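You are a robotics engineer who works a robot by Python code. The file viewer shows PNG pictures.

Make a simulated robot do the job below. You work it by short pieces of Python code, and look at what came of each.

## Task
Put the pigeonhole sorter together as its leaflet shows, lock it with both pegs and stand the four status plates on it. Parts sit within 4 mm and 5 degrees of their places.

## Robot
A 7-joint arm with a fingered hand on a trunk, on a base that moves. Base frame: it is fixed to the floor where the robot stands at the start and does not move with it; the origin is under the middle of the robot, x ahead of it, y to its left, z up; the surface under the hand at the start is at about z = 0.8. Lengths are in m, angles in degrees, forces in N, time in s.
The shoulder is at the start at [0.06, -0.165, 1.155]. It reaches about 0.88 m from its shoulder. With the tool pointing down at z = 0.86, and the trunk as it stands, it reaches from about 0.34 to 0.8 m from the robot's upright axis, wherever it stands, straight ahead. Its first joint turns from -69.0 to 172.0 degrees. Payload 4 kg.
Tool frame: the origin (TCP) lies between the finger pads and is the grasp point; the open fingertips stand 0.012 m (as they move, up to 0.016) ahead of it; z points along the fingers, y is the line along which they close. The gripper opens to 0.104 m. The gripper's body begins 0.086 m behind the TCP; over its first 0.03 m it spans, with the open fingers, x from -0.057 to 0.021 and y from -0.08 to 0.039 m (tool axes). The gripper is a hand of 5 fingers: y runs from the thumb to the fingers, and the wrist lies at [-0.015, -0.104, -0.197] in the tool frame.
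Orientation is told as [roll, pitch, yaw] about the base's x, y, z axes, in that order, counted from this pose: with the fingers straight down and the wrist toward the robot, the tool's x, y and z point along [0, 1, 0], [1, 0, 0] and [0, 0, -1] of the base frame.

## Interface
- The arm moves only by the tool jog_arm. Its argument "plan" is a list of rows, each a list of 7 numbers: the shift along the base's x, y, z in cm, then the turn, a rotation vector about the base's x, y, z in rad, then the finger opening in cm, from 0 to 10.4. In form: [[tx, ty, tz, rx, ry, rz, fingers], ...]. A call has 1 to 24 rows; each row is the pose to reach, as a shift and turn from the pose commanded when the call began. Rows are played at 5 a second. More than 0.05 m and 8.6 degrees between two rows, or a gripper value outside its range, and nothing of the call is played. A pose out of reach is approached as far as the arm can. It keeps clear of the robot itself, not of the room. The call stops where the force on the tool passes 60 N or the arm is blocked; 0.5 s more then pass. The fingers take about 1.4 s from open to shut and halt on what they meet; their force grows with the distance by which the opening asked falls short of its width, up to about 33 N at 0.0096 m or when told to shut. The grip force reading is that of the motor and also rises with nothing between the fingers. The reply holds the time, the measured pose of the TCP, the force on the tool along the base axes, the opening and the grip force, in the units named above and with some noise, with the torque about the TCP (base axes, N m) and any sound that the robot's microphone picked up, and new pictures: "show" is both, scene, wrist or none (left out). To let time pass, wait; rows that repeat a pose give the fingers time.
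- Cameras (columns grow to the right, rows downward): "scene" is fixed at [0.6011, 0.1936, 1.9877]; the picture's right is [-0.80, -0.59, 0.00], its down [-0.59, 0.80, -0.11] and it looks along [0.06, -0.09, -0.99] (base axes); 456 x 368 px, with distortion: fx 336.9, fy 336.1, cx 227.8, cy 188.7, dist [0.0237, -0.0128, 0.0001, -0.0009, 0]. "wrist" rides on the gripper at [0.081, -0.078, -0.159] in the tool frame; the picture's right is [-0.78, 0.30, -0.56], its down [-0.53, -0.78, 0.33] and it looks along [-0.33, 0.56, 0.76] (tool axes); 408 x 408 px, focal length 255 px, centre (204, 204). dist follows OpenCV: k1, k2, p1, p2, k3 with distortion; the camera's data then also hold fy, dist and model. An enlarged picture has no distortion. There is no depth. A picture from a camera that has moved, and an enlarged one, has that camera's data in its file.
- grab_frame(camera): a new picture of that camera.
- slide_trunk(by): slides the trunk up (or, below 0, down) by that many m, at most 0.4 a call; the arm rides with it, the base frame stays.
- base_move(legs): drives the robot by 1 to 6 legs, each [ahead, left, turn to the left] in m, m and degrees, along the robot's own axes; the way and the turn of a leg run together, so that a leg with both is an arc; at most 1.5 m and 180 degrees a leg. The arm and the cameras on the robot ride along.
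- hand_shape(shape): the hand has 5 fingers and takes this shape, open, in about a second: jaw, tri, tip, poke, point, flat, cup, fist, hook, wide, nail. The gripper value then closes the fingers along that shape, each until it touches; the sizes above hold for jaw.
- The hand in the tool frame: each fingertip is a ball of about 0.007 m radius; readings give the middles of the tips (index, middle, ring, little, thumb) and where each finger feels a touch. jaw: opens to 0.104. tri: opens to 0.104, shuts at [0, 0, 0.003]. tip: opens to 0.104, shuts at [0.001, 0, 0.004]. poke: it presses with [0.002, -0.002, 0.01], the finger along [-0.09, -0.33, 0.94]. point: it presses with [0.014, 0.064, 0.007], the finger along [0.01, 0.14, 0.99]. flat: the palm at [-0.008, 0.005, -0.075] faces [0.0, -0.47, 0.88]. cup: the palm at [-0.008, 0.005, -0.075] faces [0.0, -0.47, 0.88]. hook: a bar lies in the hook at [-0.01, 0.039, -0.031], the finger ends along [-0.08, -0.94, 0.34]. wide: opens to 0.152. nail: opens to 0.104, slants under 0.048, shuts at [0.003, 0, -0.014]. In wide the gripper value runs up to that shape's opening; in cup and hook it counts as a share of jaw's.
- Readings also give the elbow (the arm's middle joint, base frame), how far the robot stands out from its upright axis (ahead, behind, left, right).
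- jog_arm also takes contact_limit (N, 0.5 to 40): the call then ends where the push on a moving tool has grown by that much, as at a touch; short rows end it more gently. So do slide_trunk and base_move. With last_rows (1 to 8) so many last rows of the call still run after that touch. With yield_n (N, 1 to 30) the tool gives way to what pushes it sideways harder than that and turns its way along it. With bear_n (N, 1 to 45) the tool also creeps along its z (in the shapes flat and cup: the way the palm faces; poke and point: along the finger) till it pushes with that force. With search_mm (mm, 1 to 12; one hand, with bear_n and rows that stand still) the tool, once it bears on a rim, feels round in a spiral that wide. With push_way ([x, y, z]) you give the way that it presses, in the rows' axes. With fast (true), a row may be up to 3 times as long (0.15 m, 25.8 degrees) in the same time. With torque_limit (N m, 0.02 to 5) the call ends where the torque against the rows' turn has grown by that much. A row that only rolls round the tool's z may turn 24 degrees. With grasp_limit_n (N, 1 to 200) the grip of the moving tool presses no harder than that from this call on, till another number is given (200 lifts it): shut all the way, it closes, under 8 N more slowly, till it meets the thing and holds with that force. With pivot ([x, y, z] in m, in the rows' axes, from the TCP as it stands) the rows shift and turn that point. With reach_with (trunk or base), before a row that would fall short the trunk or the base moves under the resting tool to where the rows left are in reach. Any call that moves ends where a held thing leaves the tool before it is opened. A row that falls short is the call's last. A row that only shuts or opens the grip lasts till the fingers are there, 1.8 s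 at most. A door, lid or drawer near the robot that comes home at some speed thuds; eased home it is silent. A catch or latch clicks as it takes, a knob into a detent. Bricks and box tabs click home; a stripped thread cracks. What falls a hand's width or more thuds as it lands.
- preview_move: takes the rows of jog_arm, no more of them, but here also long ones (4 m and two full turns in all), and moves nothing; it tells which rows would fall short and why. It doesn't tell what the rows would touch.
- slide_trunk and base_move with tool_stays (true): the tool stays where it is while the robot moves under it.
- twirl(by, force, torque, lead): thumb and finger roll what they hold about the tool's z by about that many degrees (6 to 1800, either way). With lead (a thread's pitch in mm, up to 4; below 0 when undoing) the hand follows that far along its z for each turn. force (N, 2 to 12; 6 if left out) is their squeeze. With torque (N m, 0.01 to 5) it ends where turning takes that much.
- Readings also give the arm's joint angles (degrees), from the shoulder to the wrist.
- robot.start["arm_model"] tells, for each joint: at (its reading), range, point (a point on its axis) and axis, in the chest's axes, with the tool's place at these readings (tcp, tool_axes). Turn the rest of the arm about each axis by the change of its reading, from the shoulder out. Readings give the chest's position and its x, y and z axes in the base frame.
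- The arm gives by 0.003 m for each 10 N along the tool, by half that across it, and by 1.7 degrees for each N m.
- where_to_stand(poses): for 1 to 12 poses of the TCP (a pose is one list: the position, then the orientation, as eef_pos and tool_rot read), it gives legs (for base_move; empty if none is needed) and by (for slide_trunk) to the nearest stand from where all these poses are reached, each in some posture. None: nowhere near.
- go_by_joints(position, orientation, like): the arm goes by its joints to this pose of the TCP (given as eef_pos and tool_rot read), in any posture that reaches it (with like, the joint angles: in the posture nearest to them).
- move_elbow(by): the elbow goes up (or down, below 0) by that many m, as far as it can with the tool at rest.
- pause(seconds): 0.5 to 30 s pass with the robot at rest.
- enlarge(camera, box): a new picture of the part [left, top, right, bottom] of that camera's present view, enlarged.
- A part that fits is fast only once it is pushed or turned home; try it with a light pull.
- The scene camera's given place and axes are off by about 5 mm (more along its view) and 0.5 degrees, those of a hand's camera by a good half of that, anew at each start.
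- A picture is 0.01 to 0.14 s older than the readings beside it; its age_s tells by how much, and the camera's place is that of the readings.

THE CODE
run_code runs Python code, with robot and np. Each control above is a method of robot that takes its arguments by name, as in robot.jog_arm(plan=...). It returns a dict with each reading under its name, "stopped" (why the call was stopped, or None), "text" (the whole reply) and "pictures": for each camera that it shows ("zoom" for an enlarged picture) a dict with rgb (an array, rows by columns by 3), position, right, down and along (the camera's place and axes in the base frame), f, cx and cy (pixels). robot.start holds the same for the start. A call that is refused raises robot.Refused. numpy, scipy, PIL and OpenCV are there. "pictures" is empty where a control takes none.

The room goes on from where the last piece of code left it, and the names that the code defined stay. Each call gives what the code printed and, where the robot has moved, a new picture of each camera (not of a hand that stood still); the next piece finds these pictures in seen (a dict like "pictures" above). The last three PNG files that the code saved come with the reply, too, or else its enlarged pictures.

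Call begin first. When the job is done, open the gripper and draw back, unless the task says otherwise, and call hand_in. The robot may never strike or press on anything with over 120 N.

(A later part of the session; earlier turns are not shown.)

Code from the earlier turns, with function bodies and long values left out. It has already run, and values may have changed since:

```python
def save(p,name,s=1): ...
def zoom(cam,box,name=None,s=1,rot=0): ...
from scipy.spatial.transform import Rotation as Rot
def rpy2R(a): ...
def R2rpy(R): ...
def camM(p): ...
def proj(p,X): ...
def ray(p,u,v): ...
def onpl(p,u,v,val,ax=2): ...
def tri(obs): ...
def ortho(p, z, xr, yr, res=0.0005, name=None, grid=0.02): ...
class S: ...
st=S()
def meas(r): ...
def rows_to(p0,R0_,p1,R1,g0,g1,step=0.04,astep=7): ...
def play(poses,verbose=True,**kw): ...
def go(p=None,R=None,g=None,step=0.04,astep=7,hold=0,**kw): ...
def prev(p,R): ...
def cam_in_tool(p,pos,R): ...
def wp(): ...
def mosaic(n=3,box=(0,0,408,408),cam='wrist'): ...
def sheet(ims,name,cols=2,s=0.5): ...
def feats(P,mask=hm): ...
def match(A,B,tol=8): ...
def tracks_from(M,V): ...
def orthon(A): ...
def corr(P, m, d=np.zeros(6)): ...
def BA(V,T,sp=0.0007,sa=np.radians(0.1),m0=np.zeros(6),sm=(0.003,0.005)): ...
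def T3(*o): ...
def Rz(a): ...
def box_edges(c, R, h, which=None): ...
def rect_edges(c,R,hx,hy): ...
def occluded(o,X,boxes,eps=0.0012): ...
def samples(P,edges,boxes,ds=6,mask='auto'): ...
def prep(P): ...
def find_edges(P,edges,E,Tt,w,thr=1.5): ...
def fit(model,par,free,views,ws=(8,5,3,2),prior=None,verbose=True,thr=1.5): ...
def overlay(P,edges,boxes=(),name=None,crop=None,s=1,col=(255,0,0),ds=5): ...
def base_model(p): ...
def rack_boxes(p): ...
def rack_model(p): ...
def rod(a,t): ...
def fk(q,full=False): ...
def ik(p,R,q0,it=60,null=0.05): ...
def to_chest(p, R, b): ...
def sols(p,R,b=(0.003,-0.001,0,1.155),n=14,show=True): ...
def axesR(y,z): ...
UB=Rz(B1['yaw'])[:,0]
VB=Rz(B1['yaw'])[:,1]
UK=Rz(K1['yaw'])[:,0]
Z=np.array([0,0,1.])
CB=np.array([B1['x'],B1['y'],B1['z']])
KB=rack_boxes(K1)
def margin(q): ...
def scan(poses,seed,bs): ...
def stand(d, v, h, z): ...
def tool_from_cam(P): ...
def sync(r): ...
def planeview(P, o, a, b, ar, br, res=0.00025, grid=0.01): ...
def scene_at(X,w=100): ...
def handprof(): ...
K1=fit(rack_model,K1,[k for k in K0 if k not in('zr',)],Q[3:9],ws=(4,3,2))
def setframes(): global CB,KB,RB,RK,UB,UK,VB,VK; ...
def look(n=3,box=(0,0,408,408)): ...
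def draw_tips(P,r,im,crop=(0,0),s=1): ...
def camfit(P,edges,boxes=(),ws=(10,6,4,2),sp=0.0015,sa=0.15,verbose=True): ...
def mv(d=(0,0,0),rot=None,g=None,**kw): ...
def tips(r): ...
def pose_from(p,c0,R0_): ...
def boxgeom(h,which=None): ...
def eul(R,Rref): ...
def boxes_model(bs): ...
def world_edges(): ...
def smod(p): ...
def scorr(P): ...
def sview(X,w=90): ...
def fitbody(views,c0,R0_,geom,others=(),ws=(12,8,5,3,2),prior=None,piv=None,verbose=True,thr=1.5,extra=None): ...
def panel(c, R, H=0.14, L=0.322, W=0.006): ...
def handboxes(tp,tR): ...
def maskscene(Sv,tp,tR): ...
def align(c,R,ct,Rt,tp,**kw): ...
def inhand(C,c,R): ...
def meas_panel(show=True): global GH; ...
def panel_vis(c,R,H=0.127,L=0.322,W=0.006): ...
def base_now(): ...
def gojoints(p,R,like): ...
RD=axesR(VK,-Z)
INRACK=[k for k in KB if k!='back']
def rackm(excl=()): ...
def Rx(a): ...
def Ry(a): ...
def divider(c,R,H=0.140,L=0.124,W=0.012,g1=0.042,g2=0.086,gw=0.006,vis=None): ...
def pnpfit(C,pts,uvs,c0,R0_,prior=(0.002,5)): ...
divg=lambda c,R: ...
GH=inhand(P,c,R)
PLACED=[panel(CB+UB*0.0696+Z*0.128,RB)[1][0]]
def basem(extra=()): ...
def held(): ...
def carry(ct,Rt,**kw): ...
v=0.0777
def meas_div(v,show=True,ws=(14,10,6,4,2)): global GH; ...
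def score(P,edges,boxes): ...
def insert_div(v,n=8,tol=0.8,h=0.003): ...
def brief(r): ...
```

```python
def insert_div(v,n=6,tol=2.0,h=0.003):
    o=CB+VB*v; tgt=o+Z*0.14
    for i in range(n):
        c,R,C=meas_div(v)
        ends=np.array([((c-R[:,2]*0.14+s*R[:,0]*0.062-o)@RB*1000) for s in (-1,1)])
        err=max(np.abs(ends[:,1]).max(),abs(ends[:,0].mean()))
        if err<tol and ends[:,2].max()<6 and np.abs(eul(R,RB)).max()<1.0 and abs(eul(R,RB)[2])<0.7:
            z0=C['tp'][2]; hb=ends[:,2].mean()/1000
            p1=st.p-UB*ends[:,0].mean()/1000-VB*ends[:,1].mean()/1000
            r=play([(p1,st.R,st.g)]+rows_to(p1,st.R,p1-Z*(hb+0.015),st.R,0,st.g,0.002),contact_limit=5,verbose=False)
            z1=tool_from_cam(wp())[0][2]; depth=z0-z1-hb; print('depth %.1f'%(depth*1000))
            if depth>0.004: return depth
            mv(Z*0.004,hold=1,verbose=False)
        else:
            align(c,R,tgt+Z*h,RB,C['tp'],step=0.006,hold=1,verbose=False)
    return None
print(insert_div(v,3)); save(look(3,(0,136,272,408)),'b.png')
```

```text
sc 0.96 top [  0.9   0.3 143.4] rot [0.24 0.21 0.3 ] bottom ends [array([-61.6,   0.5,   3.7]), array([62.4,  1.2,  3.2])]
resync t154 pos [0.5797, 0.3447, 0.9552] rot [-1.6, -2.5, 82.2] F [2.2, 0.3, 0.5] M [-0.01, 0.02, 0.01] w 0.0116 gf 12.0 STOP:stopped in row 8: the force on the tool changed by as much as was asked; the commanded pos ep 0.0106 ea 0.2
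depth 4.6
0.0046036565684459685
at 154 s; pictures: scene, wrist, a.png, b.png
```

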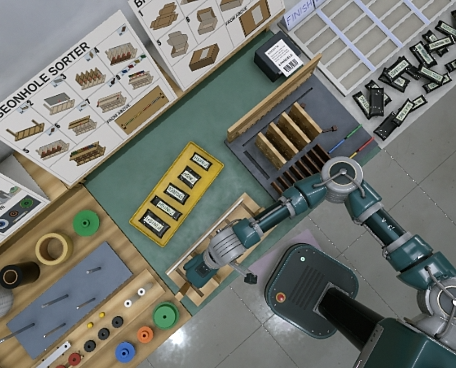

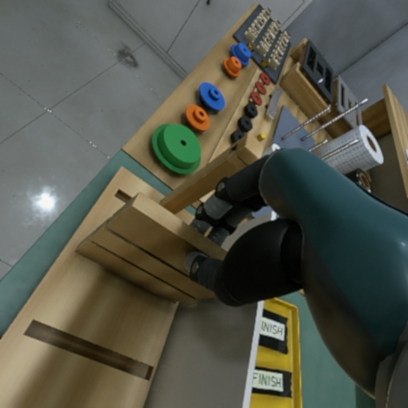

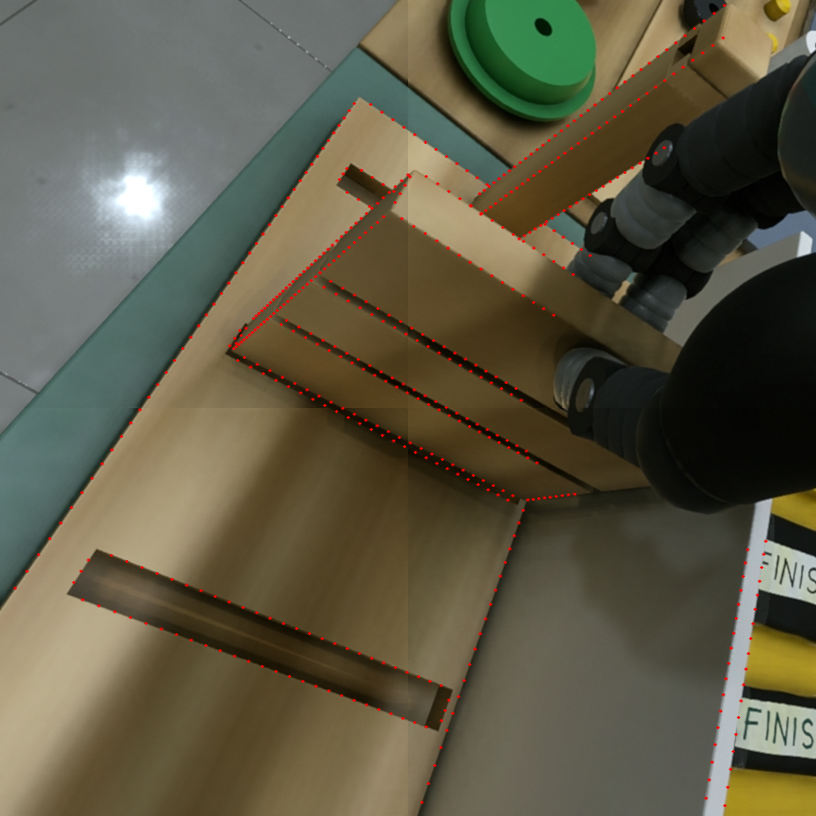

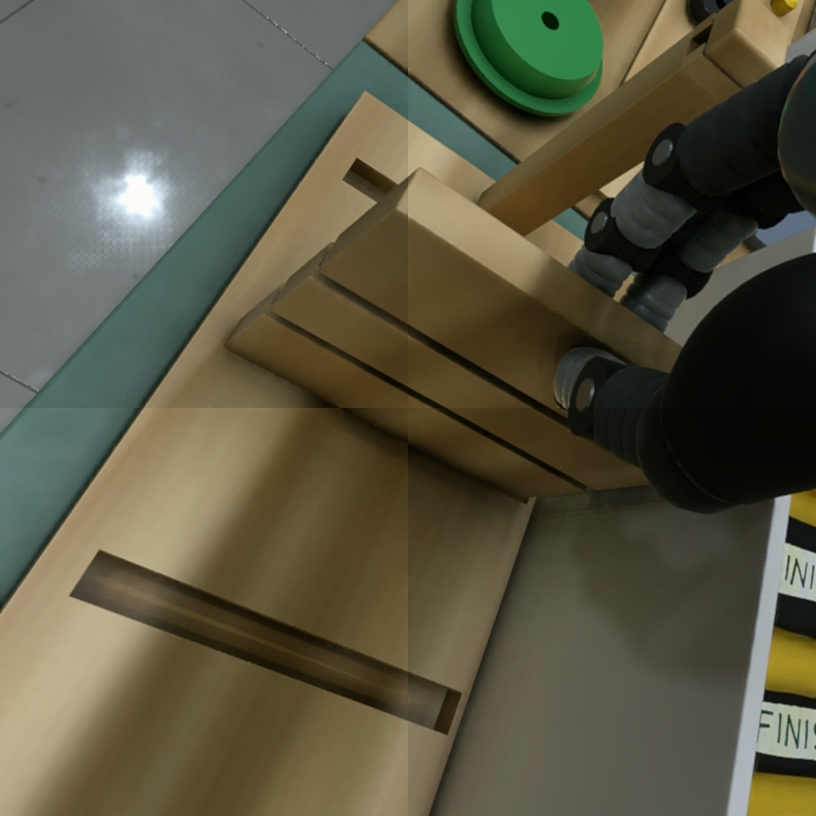

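```python
c,R,C=meas_div(v)
z=zoom('wrist',[60,230,128,298],'b.png',2); z=zoom('wrist',[140,270,208,338],'c.png',2)
```

```text
sc 0.96 top [  1.1   0.7 136.9] rot [-0.15  1.64  0.29] bottom ends [array([-64.9,  -0. ,  -1.3]), array([59. ,  0.6, -4.8])]
at 154 s; pictures: a.png, b.png, c.png
```

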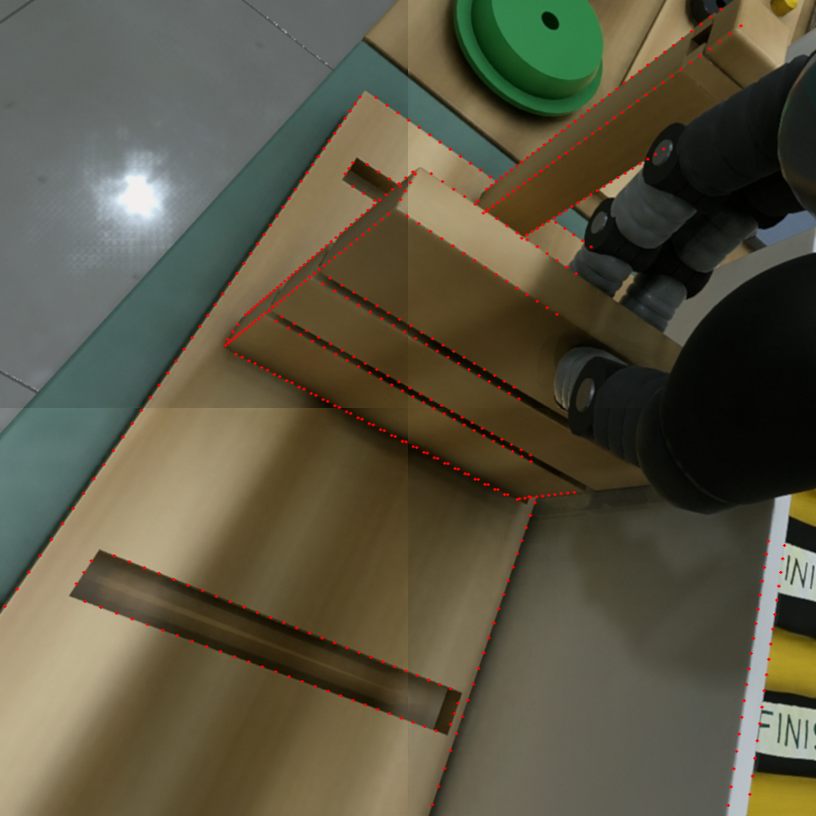

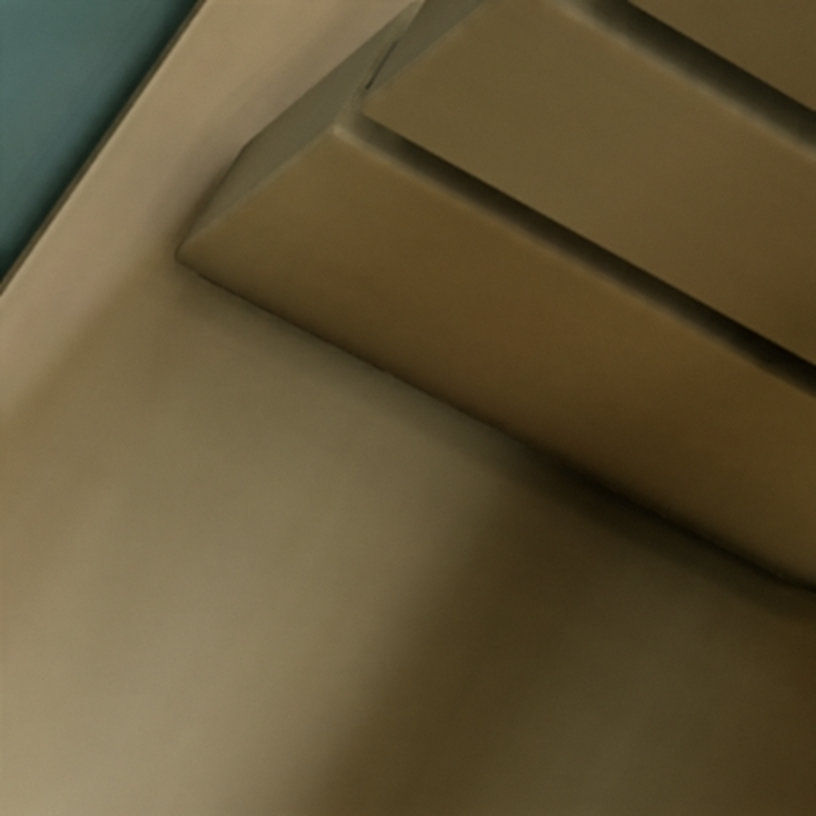

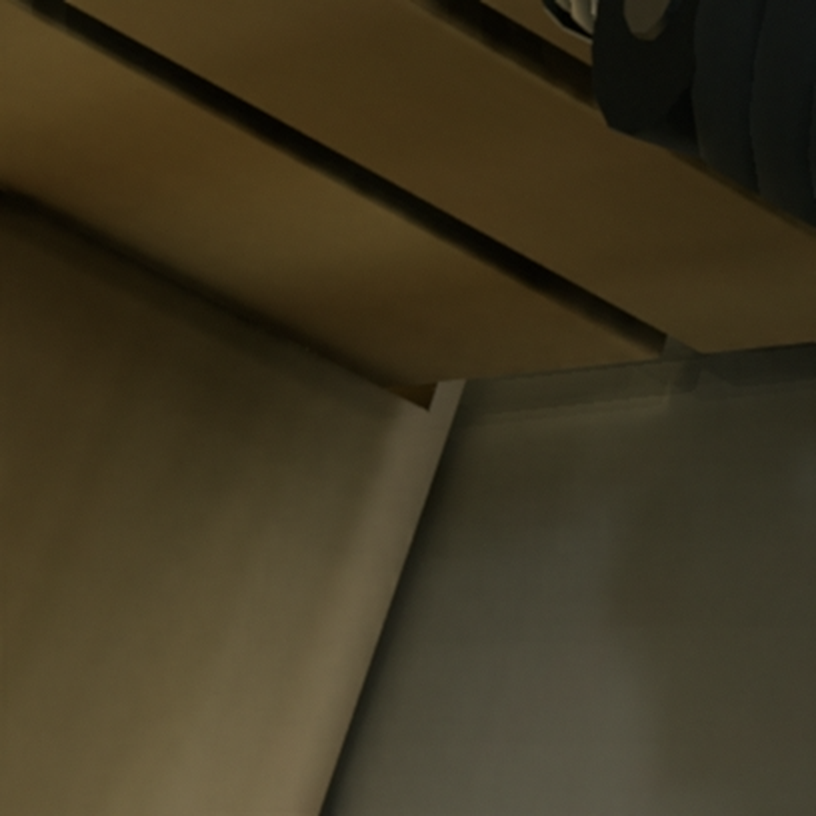

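```python
r=mv(Z*0.001+UB*0.0035,step=0.001,hold=1,contact_limit=5)
c,R,C=meas_div(v)
r=align(c,R,CB+VB*v+Z*(0.14-0.004),RB,C['tp'],step=0.001,astep=0.5,contact_limit=5)
r=mv(-Z*0.012,step=0.002,hold=1,contact_limit=5)
c,R,C=meas_div(v)
```

```text
t155 pos [0.5812, 0.3427, 0.9577] rot [-1.6, -2.5, 82.2] F [-0.3, 0.1, -2.3] M [0.05, 0.04, -0.03] w 0.0115 gf 12.2 err mm [-2.  -1.5  1.5]
sc 0.94 top [  3.2  -0.5 138.3] rot [ 0.29  0.97 -0.06] bottom ends [array([-61.2,   0.2,  -0.7]), array([62.8,  0.1, -2.8])]
t156 pos [0.5782, 0.3453, 0.9541] rot [-2.7, -2.2, 82.3] F [0.2, 0.2, -2.2] M [0.0, 0.02, 0.02] w 0.0122 gf 11.8 err mm [-2.   0.2  0.2]
resync t159 pos [0.5779, 0.3456, 0.9463] rot [-2.5, -2.3, 82.2] F [-0.1, 0.0, -0.4] M [-0.02, 0.01, 0.03] w 0.0122 gf 12.5 STOP:stopped in row 7: the force on the tool changed by as much as was asked; the commanded pos ep 0.0050 ea 0.4
sc 0.92 top [  0.6   1.4 127.1] rot [-0.51 -0.03 -0.13] bottom ends [array([-61.3,   0.3, -13. ]), array([ 62.7,  -0. , -12.9])]
at 159 s; pictures: scene, wrist, a.png
```

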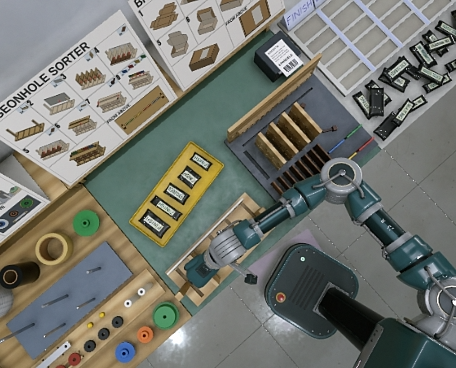

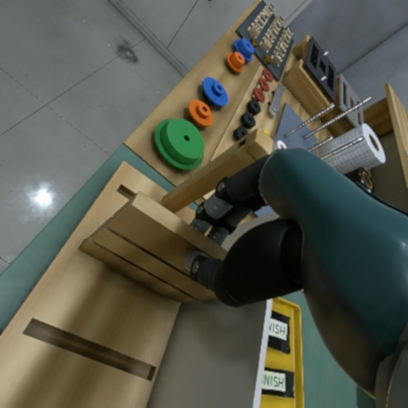

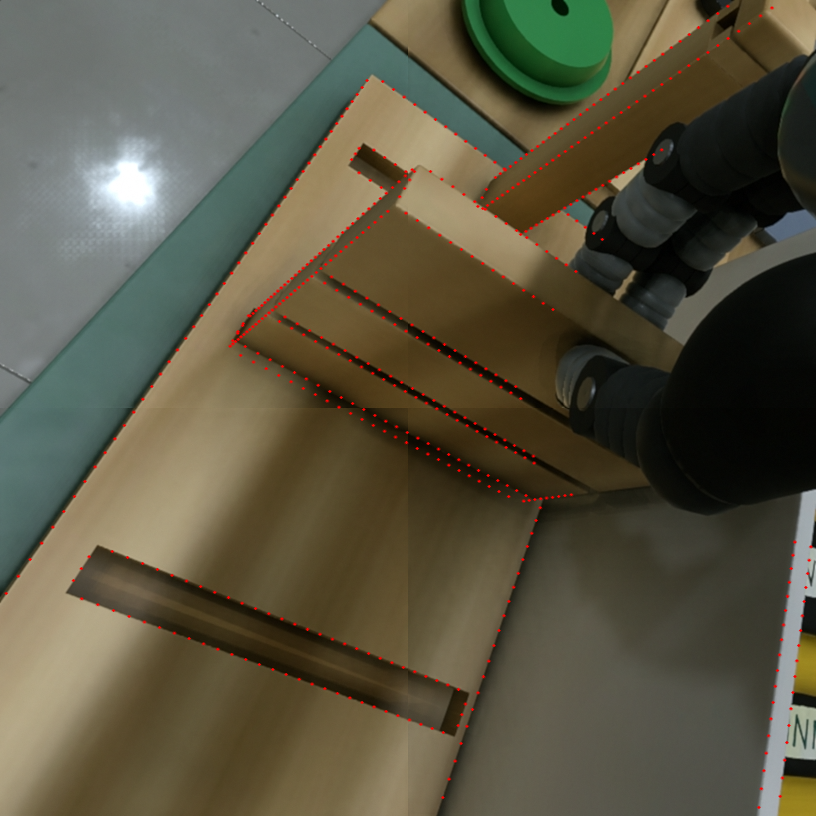

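```python
def release_up(g=2.6,h=0.06):
    mv(g=g,hold=3,verbose=False); return mv(Z*h,step=0.015,verbose=False)
def placed_div(v): return (CB+VB*v+Z*0.0635,RB,np.array([0.062,0.006,0.0635]))
mv(-VB*0.001,verbose=False); release_up(); PLACED.append(placed_div(v)); INRACK.remove('d0')
def pick_div(k,du=0.0,gl=12,tilt=-2.5):
    global GH
    pd=np.array([*KB[k][0][:2],K1['dz']]); pg=pd+UK*du
    go([st.p[0],st.p[1],1.10],verbose=False)
    go([pg[0],pg[1],1.08],RD@Rx(tilt),g=2.4,verbose=False); r=go(pg+Z*0.025,hold=2,step=0.02,verbose=False)
    P=look(3,(0,136,272,408)); C=camfit(P,*rackm(),verbose=False); d=C['tp']-pg; print('hover',d@RK,r['joint angles'])
    if np.linalg.norm(d-Z*0.025)>0.005: raise Exception('off')
    go(st.p-d+Z*0.016,hold=1,verbose=False)
    r=mv(-Z*0.026,step=0.005,contact_limit=3,hold=1,verbose=False)
    if r['stopped']: raise Exception('touch')
    mv(g=1.6,hold=1,verbose=False); r=mv(g=0,hold=5,grasp_limit_n=gl); print(r['fingertips'])
    GH=(st.R.T@(pd-(pg-Z*0.010)),st.R.T@RK)
    r=mv(Z*0.025,step=0.004,hold=1,contact_limit=10)
    if r['stopped']: raise Exception('stuck')
    INRACK.remove(k)
    r=mv(Z*0.19,step=0.02,hold=2)
    P=look(3,(0,136,272,408)); c,R=fit_held(P,divg); print('held',(c-P['tp'])@RK,eul(R,RK)); overlay(P,*divg(c,R),name='a.png',ds=12)
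def fit_held(C,geom,others=(),tries=[(0,0,0),(2,0,0),(-2,0,0),(0,0,2),(0,0,-2),(0,2,0),(0,-2,0),(0,-4,0),(0,4,0)],good=0.85):
    global GH
    c0=C['tp']+C['tR']@GH[0]; R0_=C['tR']@GH[1]; best=None
    for a in tries:
        dR=R0_@Rot.from_rotvec(np.radians(a)).as_matrix()@R0_.T
        c,R=fitbody([C],C['tp']+dR@(c0-C['tp']),dR@R0_,geom,others,ws=(8,5,3,2),prior=dict(x=0.001,y=0.001,z=0.001,a=3,b=3,c=3),piv=C['tp'],verbose=False)
        s=score(C,geom(c,R)[0],geom(c,R)[1]+list(others))
        if best is None or s>best[0]+0.02: best=(s,c,R)
        if s>good: break
    s,c,R=best; GH=inhand(C,c,R); print('sc %.2f'%s,end=' '); return c,R
pick_div('d1',du=0.038,gl=16)
```

```text
hover [-0.      0.0009  0.0252] [65.9, 59.0, -63.5, 63.2, 114.9, -77.1, -75.1]
t174 pos [0.6704, -0.0906, 0.9421] rot [0.2, -3.0, 76.8] F [-0.17, 0.02, 0.24] M [-0.01, -0.01, -0.02] w 0.0036 gf 15.8 err mm [-0.5  0.1 -0.9]
[[0.0076, 0.009, 0.0045], [-0.0102, 0.0091, 0.0036], [-0.0249, -0.0073, -0.0624], [-0.0366, -0.0072, -0.0681], [-0.0001, -0.0115, 0.0025]]
t176 pos [0.6709, -0.0913, 0.9664] rot [0.1, -3.0, 76.8] F [0.7, 0.3, -1.1] M [0.02, -0.06, 0.0] w 0.0041 gf 15.7 err mm [-0.  -0.6 -1.6]
t179 pos [0.672, -0.0923, 1.1572] rot [0.1, -3.0, 76.8] F [0.0, 0.03, -1.2] M [-0.03, -0.09, -0.01] w 0.0041 gf 15.7 err mm [ 1.1 -1.6 -0.8]
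sc 0.54 held [-0.0399  0.0001  0.0081] [-0.99 -4.1   1.51]
at 179 s; pictures: scene, wrist, a.png
```

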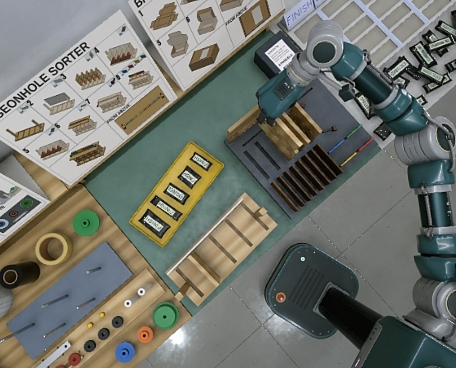

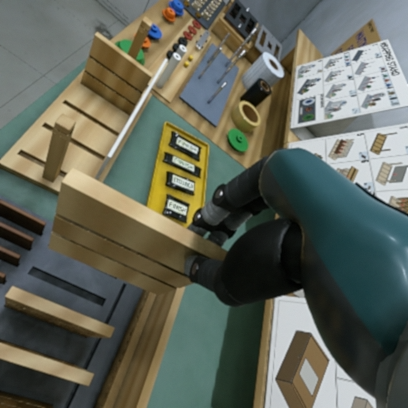

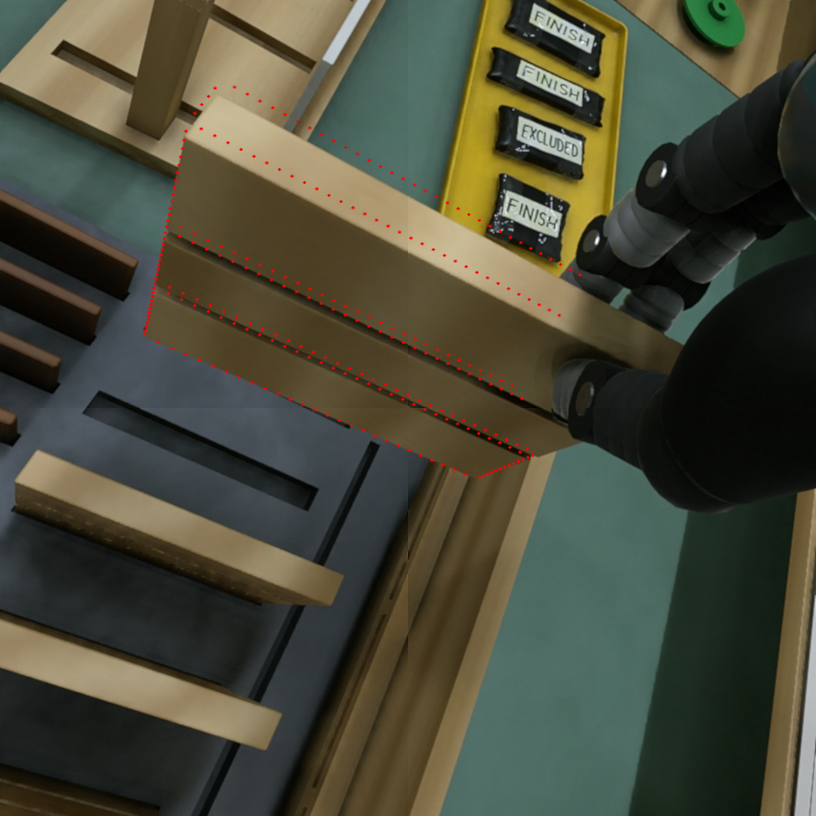

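```python
P=look(3,(0,136,272,408))
c,R=P['tp']+P['tR']@GH[0],P['tR']@GH[1]
c,R=pnpfit(P,[(-0.062,0.006,0),(-0.062,-0.006,0),(-0.062,-0.006,-0.14),(0.062,-0.006,-0.14)],[(222,96),(186,139),(145,332),(476,479)],c,R,prior=(0.004,5))
GH=inhand(P,c,R)
for i in range(3):
    c,R=fit_held(P,divg); print('held',(c-P['tp'])@RK,eul(R,RK))
    mv(hold=10,verbose=False); P=look(3,(0,136,272,408))
c,R=fit_held(P,divg); print('held',(c-P['tp'])@RK,eul(R,RK)); overlay(P,*divg(c,R),name='a.png',ds=12);
```

```text
[-0.2 -0.5  0.2  0.3  0.4  0.4 -0.5 -0.2  0.3 -1.2  0.2  0.4  0.1 -0. ]
sc 0.98 held [-0.0385 -0.0031  0.0081] [ 0.34 -3.59  1.72]
sc 0.97 held [-0.0386 -0.0029  0.0076] [ 0.2  -3.71  1.73]
sc 0.98 held [-0.0387 -0.0028  0.0074] [ 0.18 -3.73  1.72]
sc 0.97 held [-0.0387 -0.0028  0.0074] [ 0.18 -3.73  1.72]
at 186 s; pictures: scene, wrist, a.png
```

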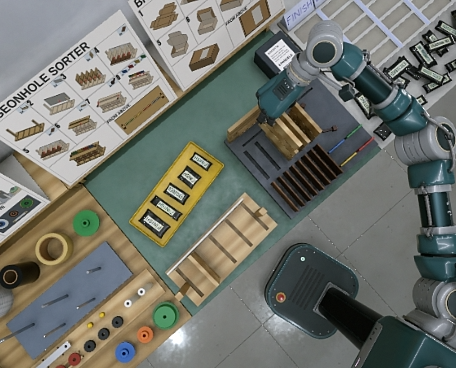

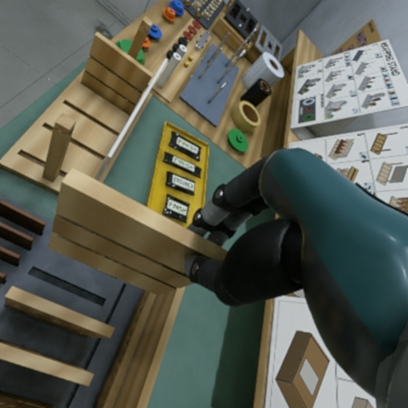

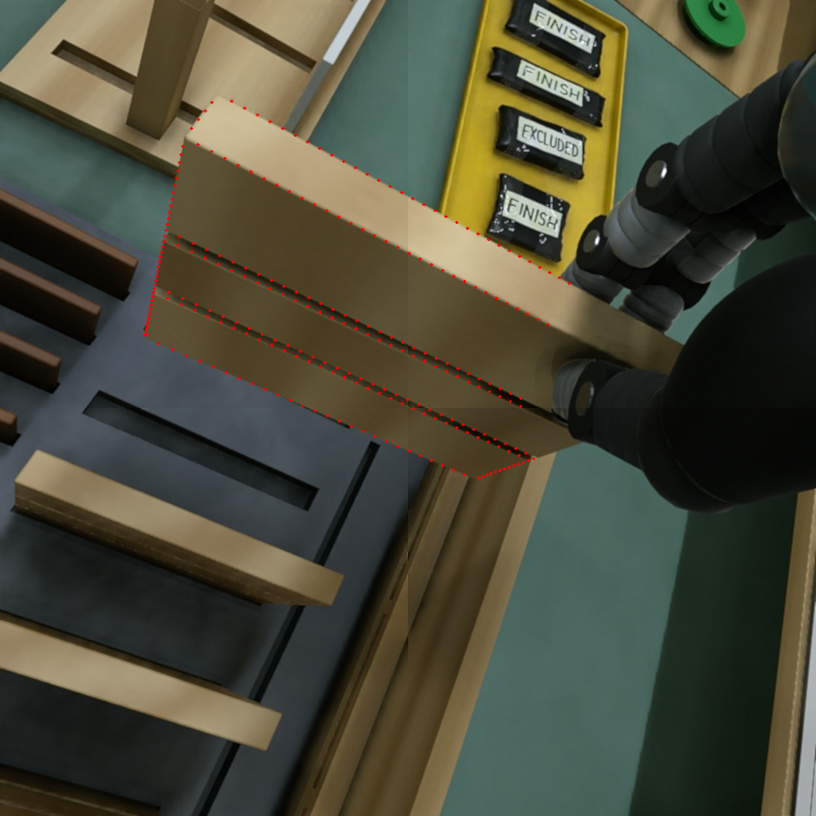

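```python
def meas_div(v,show=True,box=(0,136,272,408)):
    P=look(3,box); c0=P['tp']+P['tR']@GH[0]; R0_=P['tR']@GH[1]
    C=camfit(P,*basem(divg(c0,R0_)[1]),verbose=False)
    c,R=fit_held(C,divg,basem()[1]); o=CB+VB*v
    ends=np.array([((c-R[:,2]*0.14+s*R[:,0]*0.062-o)@RB*1000) for s in (-1,1)])
    print('top',((c-o)@RB*1000).round(1),'rot',eul(R,RB),'ends',ends[0].round(1),ends[1].round(1),'tcp',((C['tp']-o)@RB*1000).round(1))
    if show:
        e,b=basem(divg(c,R)[1]); overlay(C,e+divg(c,R)[0],b,name='a.png',ds=12)
    return c,R,C,ends
def div_pose(v,u_rear,z_rear,pitch,lean=0):
    R=RB@Ry(pitch)@Rx(lean); rear=CB+VB*v+UB*u_rear+Z*z_rear
    return rear-R[:,0]*0.062+R[:,2]*0.14,R
v=0.1554
ct,Rt=div_pose(v-0.010,0.054,0.20,1.0); r=carry(ct,Rt,step=0.03,hold=1); print(r['joint angles'])
c,R,C,ends=meas_div(v)
ct,Rt=div_pose(v-0.010,0.054,0.06,1.0); r=align(c,R,ct,Rt,C['tp'],step=0.015,hold=2,contact_limit=4); print(r['joint angles'])
c,R,C,ends=meas_div(v); save(sview(st.p,90),'b.png',2)
```

```text
t190 pos [0.6236, 0.4085, 1.1577] rot [5.0, -3.2, 79.5] F [-0.2, 0.7, -1.9] M [-0.02, -0.06, -0.01] w 0.0041 gf 15.8 err mm [ 1.7 -1.7 -0.4]
[88.4, 12.1, -71.5, 72.2, 97.5, -69.0, -14.9]
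sc 0.99 top [ -4.4 -10.5 341.3] rot [ 0.51 -0.47  0.05] ends [-65.2  -9.3 200.8] [ 58.8  -9.2 201.8] tcp [ 33.7  -8.8 331.9]
t196 pos [0.6209, 0.4088, 1.0169] rot [6.4, -2.7, 79.3] F [0.1, -0.26, -1.17] M [0.0, -0.07, 0.0] w 0.0030 gf 16.1 err mm [ 0.4 -2.  -0. ]
[74.9, 12.7, -75.6, 72.2, 91.1, -59.7, -19.9]
sc 0.99 top [ -7.6  -9.  201. ] rot [-0.11  0.51 -0.83] ends [-70.8  -8.3  61.5] [ 53.2 -10.1  60.4] tcp [ 31.5  -8.6 190.8]
at 196 s; pictures: scene, wrist, a.png, b.png
```

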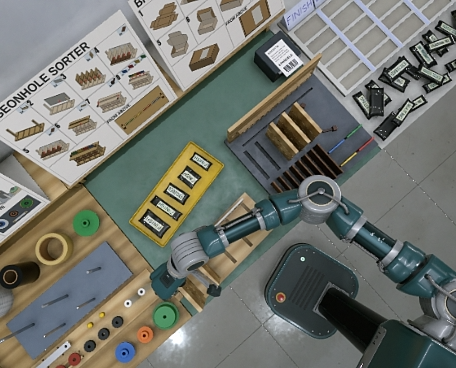

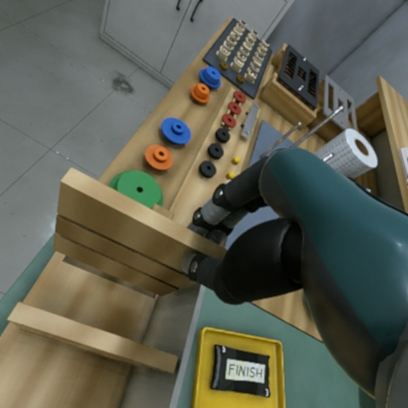

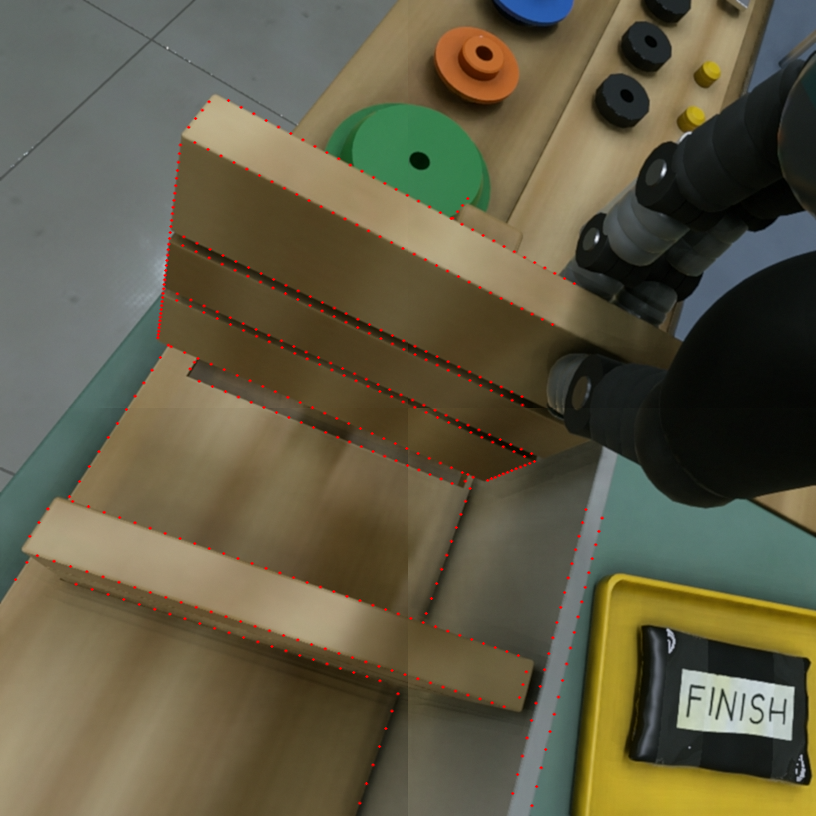

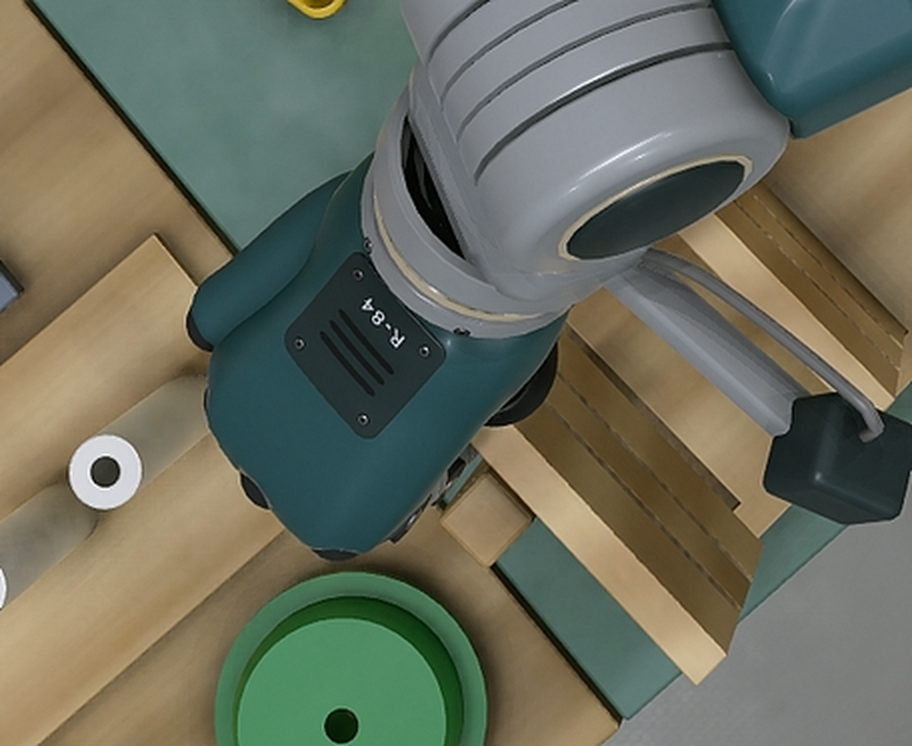

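```python
def corner_in(v,lean=0.0,n=6,pitch=1.5,ur=0.0595):
    for i in range(n):
        c,R,C,ends=meas_div(v); e=eul(R,RB)
        if abs(ends[1,1])<2.2 and abs(e[2])<0.9 and abs(e[0]-lean)<1.0 and abs(e[1]-pitch)<1.0 and ends[1,2]<5 and abs(ends[1,0]-ur*1000)<3:
            p1=st.p-VB*ends[:,1].mean()/1000+UB*(ur-ends[1,0]/1000)
            dz=ends[0,2]/1000+0.001
            r=play([(p1,st.R,st.g)]+rows_to(p1,st.R,p1-Z*dz,st.R,0,st.g,0.0015)+[(p1-Z*dz,st.R,st.g)],contact_limit=3,verbose=False)
            c,R,C,ends=meas_div(v)
            if ends[1,2]<-1.8 and np.abs(ends[:,1]).max()<1.5: return c,R,C,ends
            mv(Z*0.003,hold=1,verbose=False)
        else:
            ct,Rt=div_pose(v,ur,0.0025,pitch,lean); align(c,R,ct,Rt,C['tp'],step=0.006,hold=1,verbose=False,contact_limit=5)
    return None
ct,Rt=div_pose(v-0.004,0.0595,0.025,1.5); r=align(c,R,ct,Rt,C['tp'],step=0.008,hold=1,contact_limit=3)
c,R,C,ends=meas_div(v)
ct,Rt=div_pose(v-0.002,0.0595,0.004,1.5,0.5); r=align(c,R,ct,Rt,C['tp'],step=0.005,hold=1,contact_limit=3)
out=corner_in(v,lean=0.5)
```

```text
t198 pos [0.6295, 0.4142, 0.9813] rot [7.5, -2.3, 80.0] F [-0.9, 0.0, -0.5] M [0.01, -0.05, -0.01] w 0.0032 gf 16.1 err mm [-0.3 -0.8 -0.5]
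sc 1.00 top [  1.2  -4.  165.3] rot [-0.49  1.18  0.52] ends [-63.7  -5.8  26.7] [60.3 -4.7 24.1] tcp [ 40.   -2.9 154.6]
t199 pos [0.6306, 0.4145, 0.9611] rot [7.6, -3.4, 79.3] F [0.0, -1.0, -0.5] M [-0.02, -0.04, -0.02] w 0.0032 gf 15.2 err mm [ 0.8 -1.1 -0.8]
sc 0.99 top [  0.8  -3.8 146. ] rot [0.33 1.27 0.15] ends [-64.2  -3.1   7.4] [59.7 -2.8  4.6] tcp [ 39.6  -2.8 135.2]
sc 0.99 top [  1.6  -1.2 142.9] rot [0.64 1.54 0.15] ends [-64.2   0.2   4.6] [59.8  0.6  1.2] tcp [ 40.3  -0.3 132. ]
sc 0.99 top [  1.8  -0.1 138. ] rot [ 0.19  1.16 -0.58] ends [-63.    1.1  -0.7] [61.  -0.2 -3.2] tcp [ 40.3   0.1 127.5]
at 201 s; pictures: scene, wrist, a.png
```

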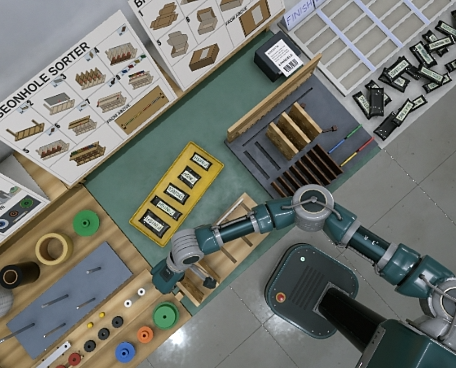

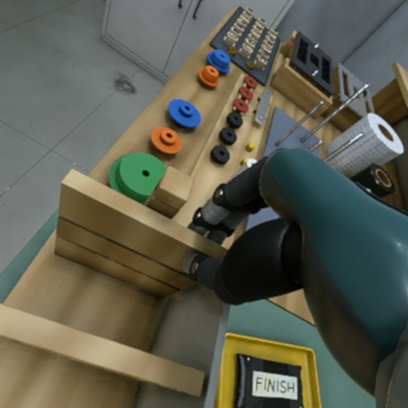

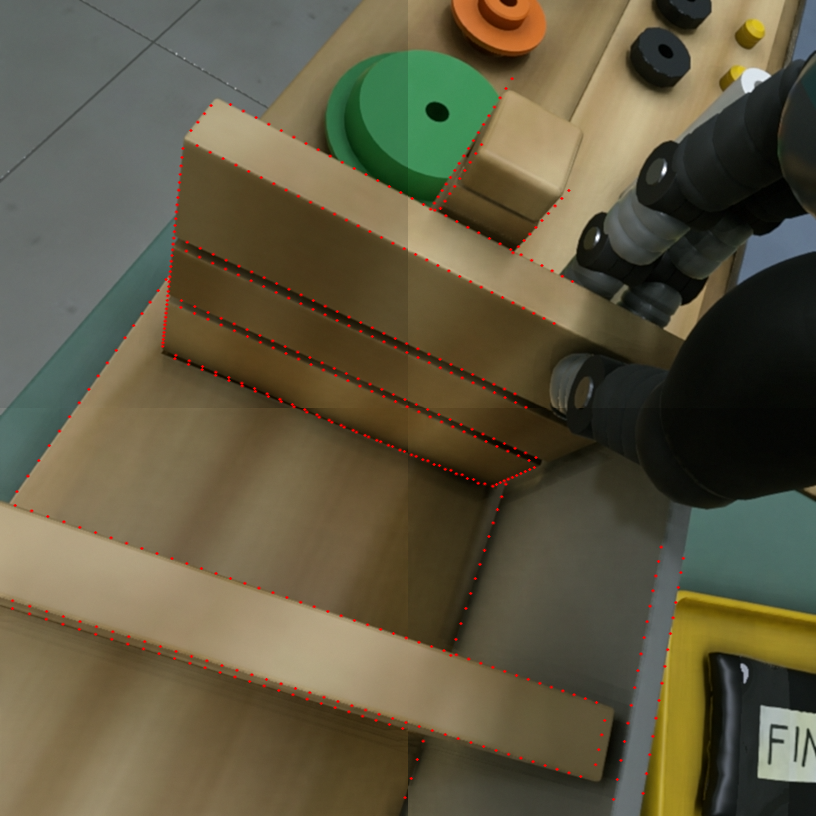

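```python
def seat_div(v,c,R,C,ends):
    for i in range(4):
        if ends[:,2].max()<-11: return True
        if ends[0,2]>-2.5:
            ct,Rt=div_pose(v,0.0628,-0.0035,1.0,eul(R,RB)[0]*0.5); align(c,R,ct,Rt,C['tp'],step=0.001,astep=0.5,hold=1,contact_limit=5,verbose=False)
            c,R,C,ends=meas_div(v,False)
        ct,Rt=div_pose(v,0.0622,min(-0.006,ends[1,2]/1000-0.002),0.2); r=align(c,R,ct,Rt,C['tp'],step=0.001,astep=0.5,contact_limit=5,verbose=False)
        r=mv(-Z*0.011,step=0.002,hold=1,contact_limit=6)
        c,R,C,ends=meas_div(v)
    return ends[:,2].max()<-11
print(seat_div(v,*out))
```

```text
sc 0.98 top [  3.   -0.6 136.7] rot [ 0.32  0.99 -0.36] ends [-61.4   0.6  -2.2] [62.5 -0.2 -4.3] tcp [ 41.4  -0.3 126.3]
resync t205 pos [0.6314, 0.4179, 0.9425] rot [7.1, -3.4, 80.1] F [-1.0, -0.9, 0.5] M [-0.02, -0.03, 0.05] w 0.0040 gf 15.9 STOP:stopped in row 7: the force on the tool changed by as much as was asked; the commanded pos ep 0.0028 ea 0.7
sc 0.96 top [  1.4   1.5 127.7] rot [-0.52  0.33 -0.39] ends [-61.4   0.7 -11.9] [ 62.6  -0.2 -12.6] tcp [ 40.1   1.6 117.4]
True
at 205 s; pictures: scene, wrist, a.png
```

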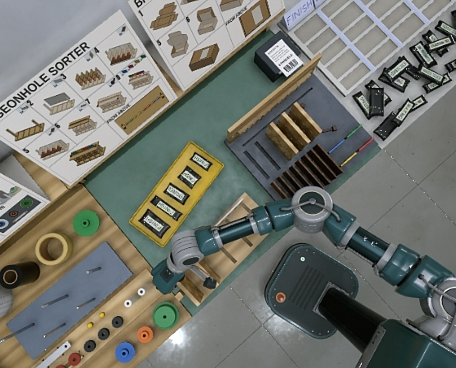

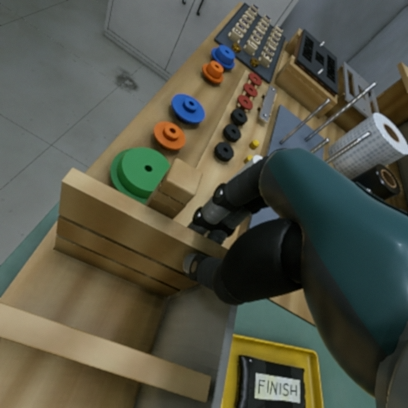

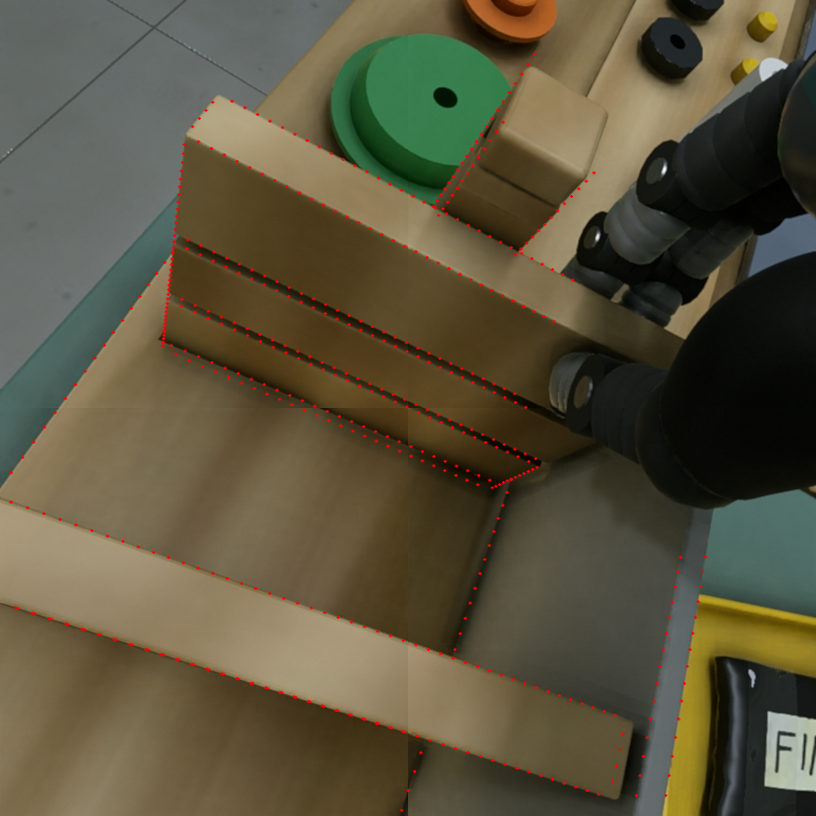

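```python
mv(-VB*0.001,verbose=False); release_up(2.4,0.08); PLACED.append(placed_div(v))
def put_div(v,side=0.0):
    ct,Rt=div_pose(v+side,0.052,0.20,1.5); r=carry(ct,Rt,step=0.03,hold=1); print(r['joint angles'])
    c,R,C,ends=meas_div(v)
    ct,Rt=div_pose(v+side,0.052,0.05,1.5); r=align(c,R,ct,Rt,C['tp'],step=0.015,hold=1,contact_limit=4)
    if r['stopped']: raise Exception('touch')
    c,R,C,ends=meas_div(v)
    ct,Rt=div_pose(v+side*0.3,0.0585,0.008,1.5); r=align(c,R,ct,Rt,C['tp'],step=0.008,hold=1,contact_limit=4)
    if r['stopped']: raise Exception('touch')
    out=corner_in(v,lean=-50*side,n=8)
    if out is None: raise Exception('not in')
    return seat_div(v,*out)
pick_div('d2',0.0,gl=14)
v=0.0
print(put_div(v))
```

```text
hover [0.0003 0.0009 0.0247] [56.8, 67.7, -58.1, 70.7, 117.1, -75.7, -77.6]
t221 pos [0.6207, -0.131, 0.9442] rot [0.2, -2.8, 76.3] F [0.07, -0.04, 0.21] M [-0.03, -0.01, 0.01] w 0.0126 gf 13.7 err mm [-1.6 -0.4  0.8]
[[0.0088, 0.012, 0.0026], [-0.0086, 0.0118, 0.0031], [-0.0249, -0.0048, -0.0648], [-0.0374, -0.0049, -0.0703], [0.0013, -0.0102, 0.0023]]
t223 pos [0.6227, -0.1307, 0.9682] rot [0.2, -2.8, 76.3] F [-0.3, 0.4, -2.0] M [0.0, -0.02, 0.02] w 0.0125 gf 14.3 err mm [ 0.4 -0.1 -0.2]
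t226 pos [0.6214, -0.1306, 1.1579] rot [0.2, -2.9, 76.2] F [-0.49, -0.66, -0.41] M [0.01, 0.0, 0.0] w 0.0124 gf 13.8 err mm [-0.9  0.  -0.5]
sc 0.97 held [0.0014 0.0009 0.0089] [-0.76  0.49 -0.65]
t229 pos [0.5591, 0.2697, 1.1616] rot [1.3, -4.1, 81.0] F [0.1, -0.2, -1.0] M [0.0, 0.0, 0.0] w 0.0121 gf 14.5 err mm [-1.1 -0.3  1.3]
[82.8, 37.6, -65.5, 103.0, 98.1, -70.8, -11.6]
sc 0.92 top [ -6.6  -1.5 342.8] rot [ 0.92  2.9  -1.97] ends [-75.5   3.  206.2] [ 48.3  -1.3 199.8] tcp [ -8.1  -0.4 335.2]
t236 pos [0.5594, 0.2718, 1.008] rot [0.3, -2.8, 83.1] F [1.6, 0.3, -1.2] M [-0.01, -0.01, 0.0] w 0.0118 gf 14.1 err mm [-1.4  0.5 -1. ]
sc 0.96 top [ -5.3   0.2 187.6] rot [0.02 1.94 0.46] ends [-72.   -0.3  49.8] [51.9  0.7 45.6] tcp [ -6.8   1.2 180.6]
t238 pos [0.5653, 0.2709, 0.9698] rot [-0.2, -2.8, 82.6] F [0.5, -1.3, -1.5] M [0.01, -0.01, -0.01] w 0.0118 gf 13.7 err mm [-1.   0.6 -1.2]
sc 0.97 top [ -2.    1.4 150.3] rot [ 0.09  1.37 -0.27] ends [-67.3   1.9  11.8] [56.6  1.3  8.9] tcp [ -3.4   2.  144.2]
sc 0.98 top [  3.   -0.3 141.4] rot [-0.12  1.91 -0.33] ends [-63.7  -0.2   3.5] [60.3 -0.9 -0.6] tcp [  1.4  -0.1 136.2]
sc 0.94 top [  2.4   2.1 136.5] rot [-0.65  2.06  0.13] ends [-64.6   0.4  -1.2] [59.4  0.6 -5.6] tcp [  0.7   1.7 132.3]
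sc 0.96 top [  3.5   1.1 136.5] rot [-0.3   1.7  -0.24] ends [-62.6   0.6  -1.6] [61.3  0.1 -5.3] tcp [  1.8   0.5 132.7]
resync t244 pos [0.5671, 0.2691, 0.9604] rot [-2.5, -3.2, 83.0] F [-0.5, -0.3, -1.9] M [0.0, 0.02, -0.03] w 0.0117 gf 14.5 STOP:stopped in row 5: the force on the tool changed by as much as was asked; the commanded pos ep 0.0035 ea 0.9
resync t245 pos [0.5673, 0.268, 0.9584] rot [-2.6, -3.3, 83.0] F [1.3, -0.1, 0.3] M [0.0, 0.06, -0.02] w 0.0126 gf 13.5 STOP:stopped in row 4: the force on the tool changed by as much as was asked; the commanded pos ep 0.0091 ea 0.9
sc 0.93 top [  2.9   1.4 135.9] rot [-0.41  3.4   0.28] ends [-67.3   0.1  -0.2] [56.5  0.6 -7.5] tcp [  0.4   0.3 132.4]
sc 0.92 top [  1.8   0.4 134.5] rot [-0.02  2.87  0.31] ends [-67.2   0.   -2.2] [56.7  0.7 -8.4] tcp [ -0.6  -0.6 131.2]
resync t248 pos [0.5675, 0.2672, 0.9581] rot [-6.5, -3.5, 83.1] F [-0.5, -0.2, 0.5] M [0.0, 0.08, -0.01] w 0.0124 gf 14.1 STOP:stopped in row 5: the force on the tool changed by as much as was asked; the commanded pos ep 0.0031 ea 1.7
resync t250 pos [0.5684, 0.2689, 0.9573] rot [-6.6, -3.3, 83.1] F [0.7, -0.1, 0.1] M [-0.02, 0.02, 0.0] w 0.0124 gf 14.2 STOP:stopped in row 5: the force on the tool changed by as much as was asked; the commanded pos ep 0.0104 ea 0.2
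sc 0.92 top [  4.1   1.8 133.3] rot [-0.58  3.76  0.32] ends [-67.    0.   -2.3] [ 56.7   0.7 -10.4] tcp [  1.    0.5 129.7]
sc 0.95 top [  1.1  -0.6 139.2] rot [ 0.52 -0.01 -0.52] ends [-60.9   1.2  -0.8] [63.1  0.1 -0.8] tcp [ -1.   -1.6 135.4]
resync t255 pos [0.5655, 0.2682, 0.9496] rot [-9.3, -3.0, 83.3] F [-1.0, 0.4, 0.0] M [0.01, 0.02, 0.03] w 0.0126 gf 13.4 STOP:stopped in row 7: the force on the tool changed by as much as was asked; the commanded pos ep 0.0046 ea 0.4
sc 0.89 top [  0.9   0.4 127.9] rot [-0.05  0.01 -0.24] ends [-61.2   0.5 -12.1] [ 62.8   0.  -12.1] tcp [ -1.1  -0.5 123.6]
True
at 255 s; pictures: scene, wrist, a.png
```

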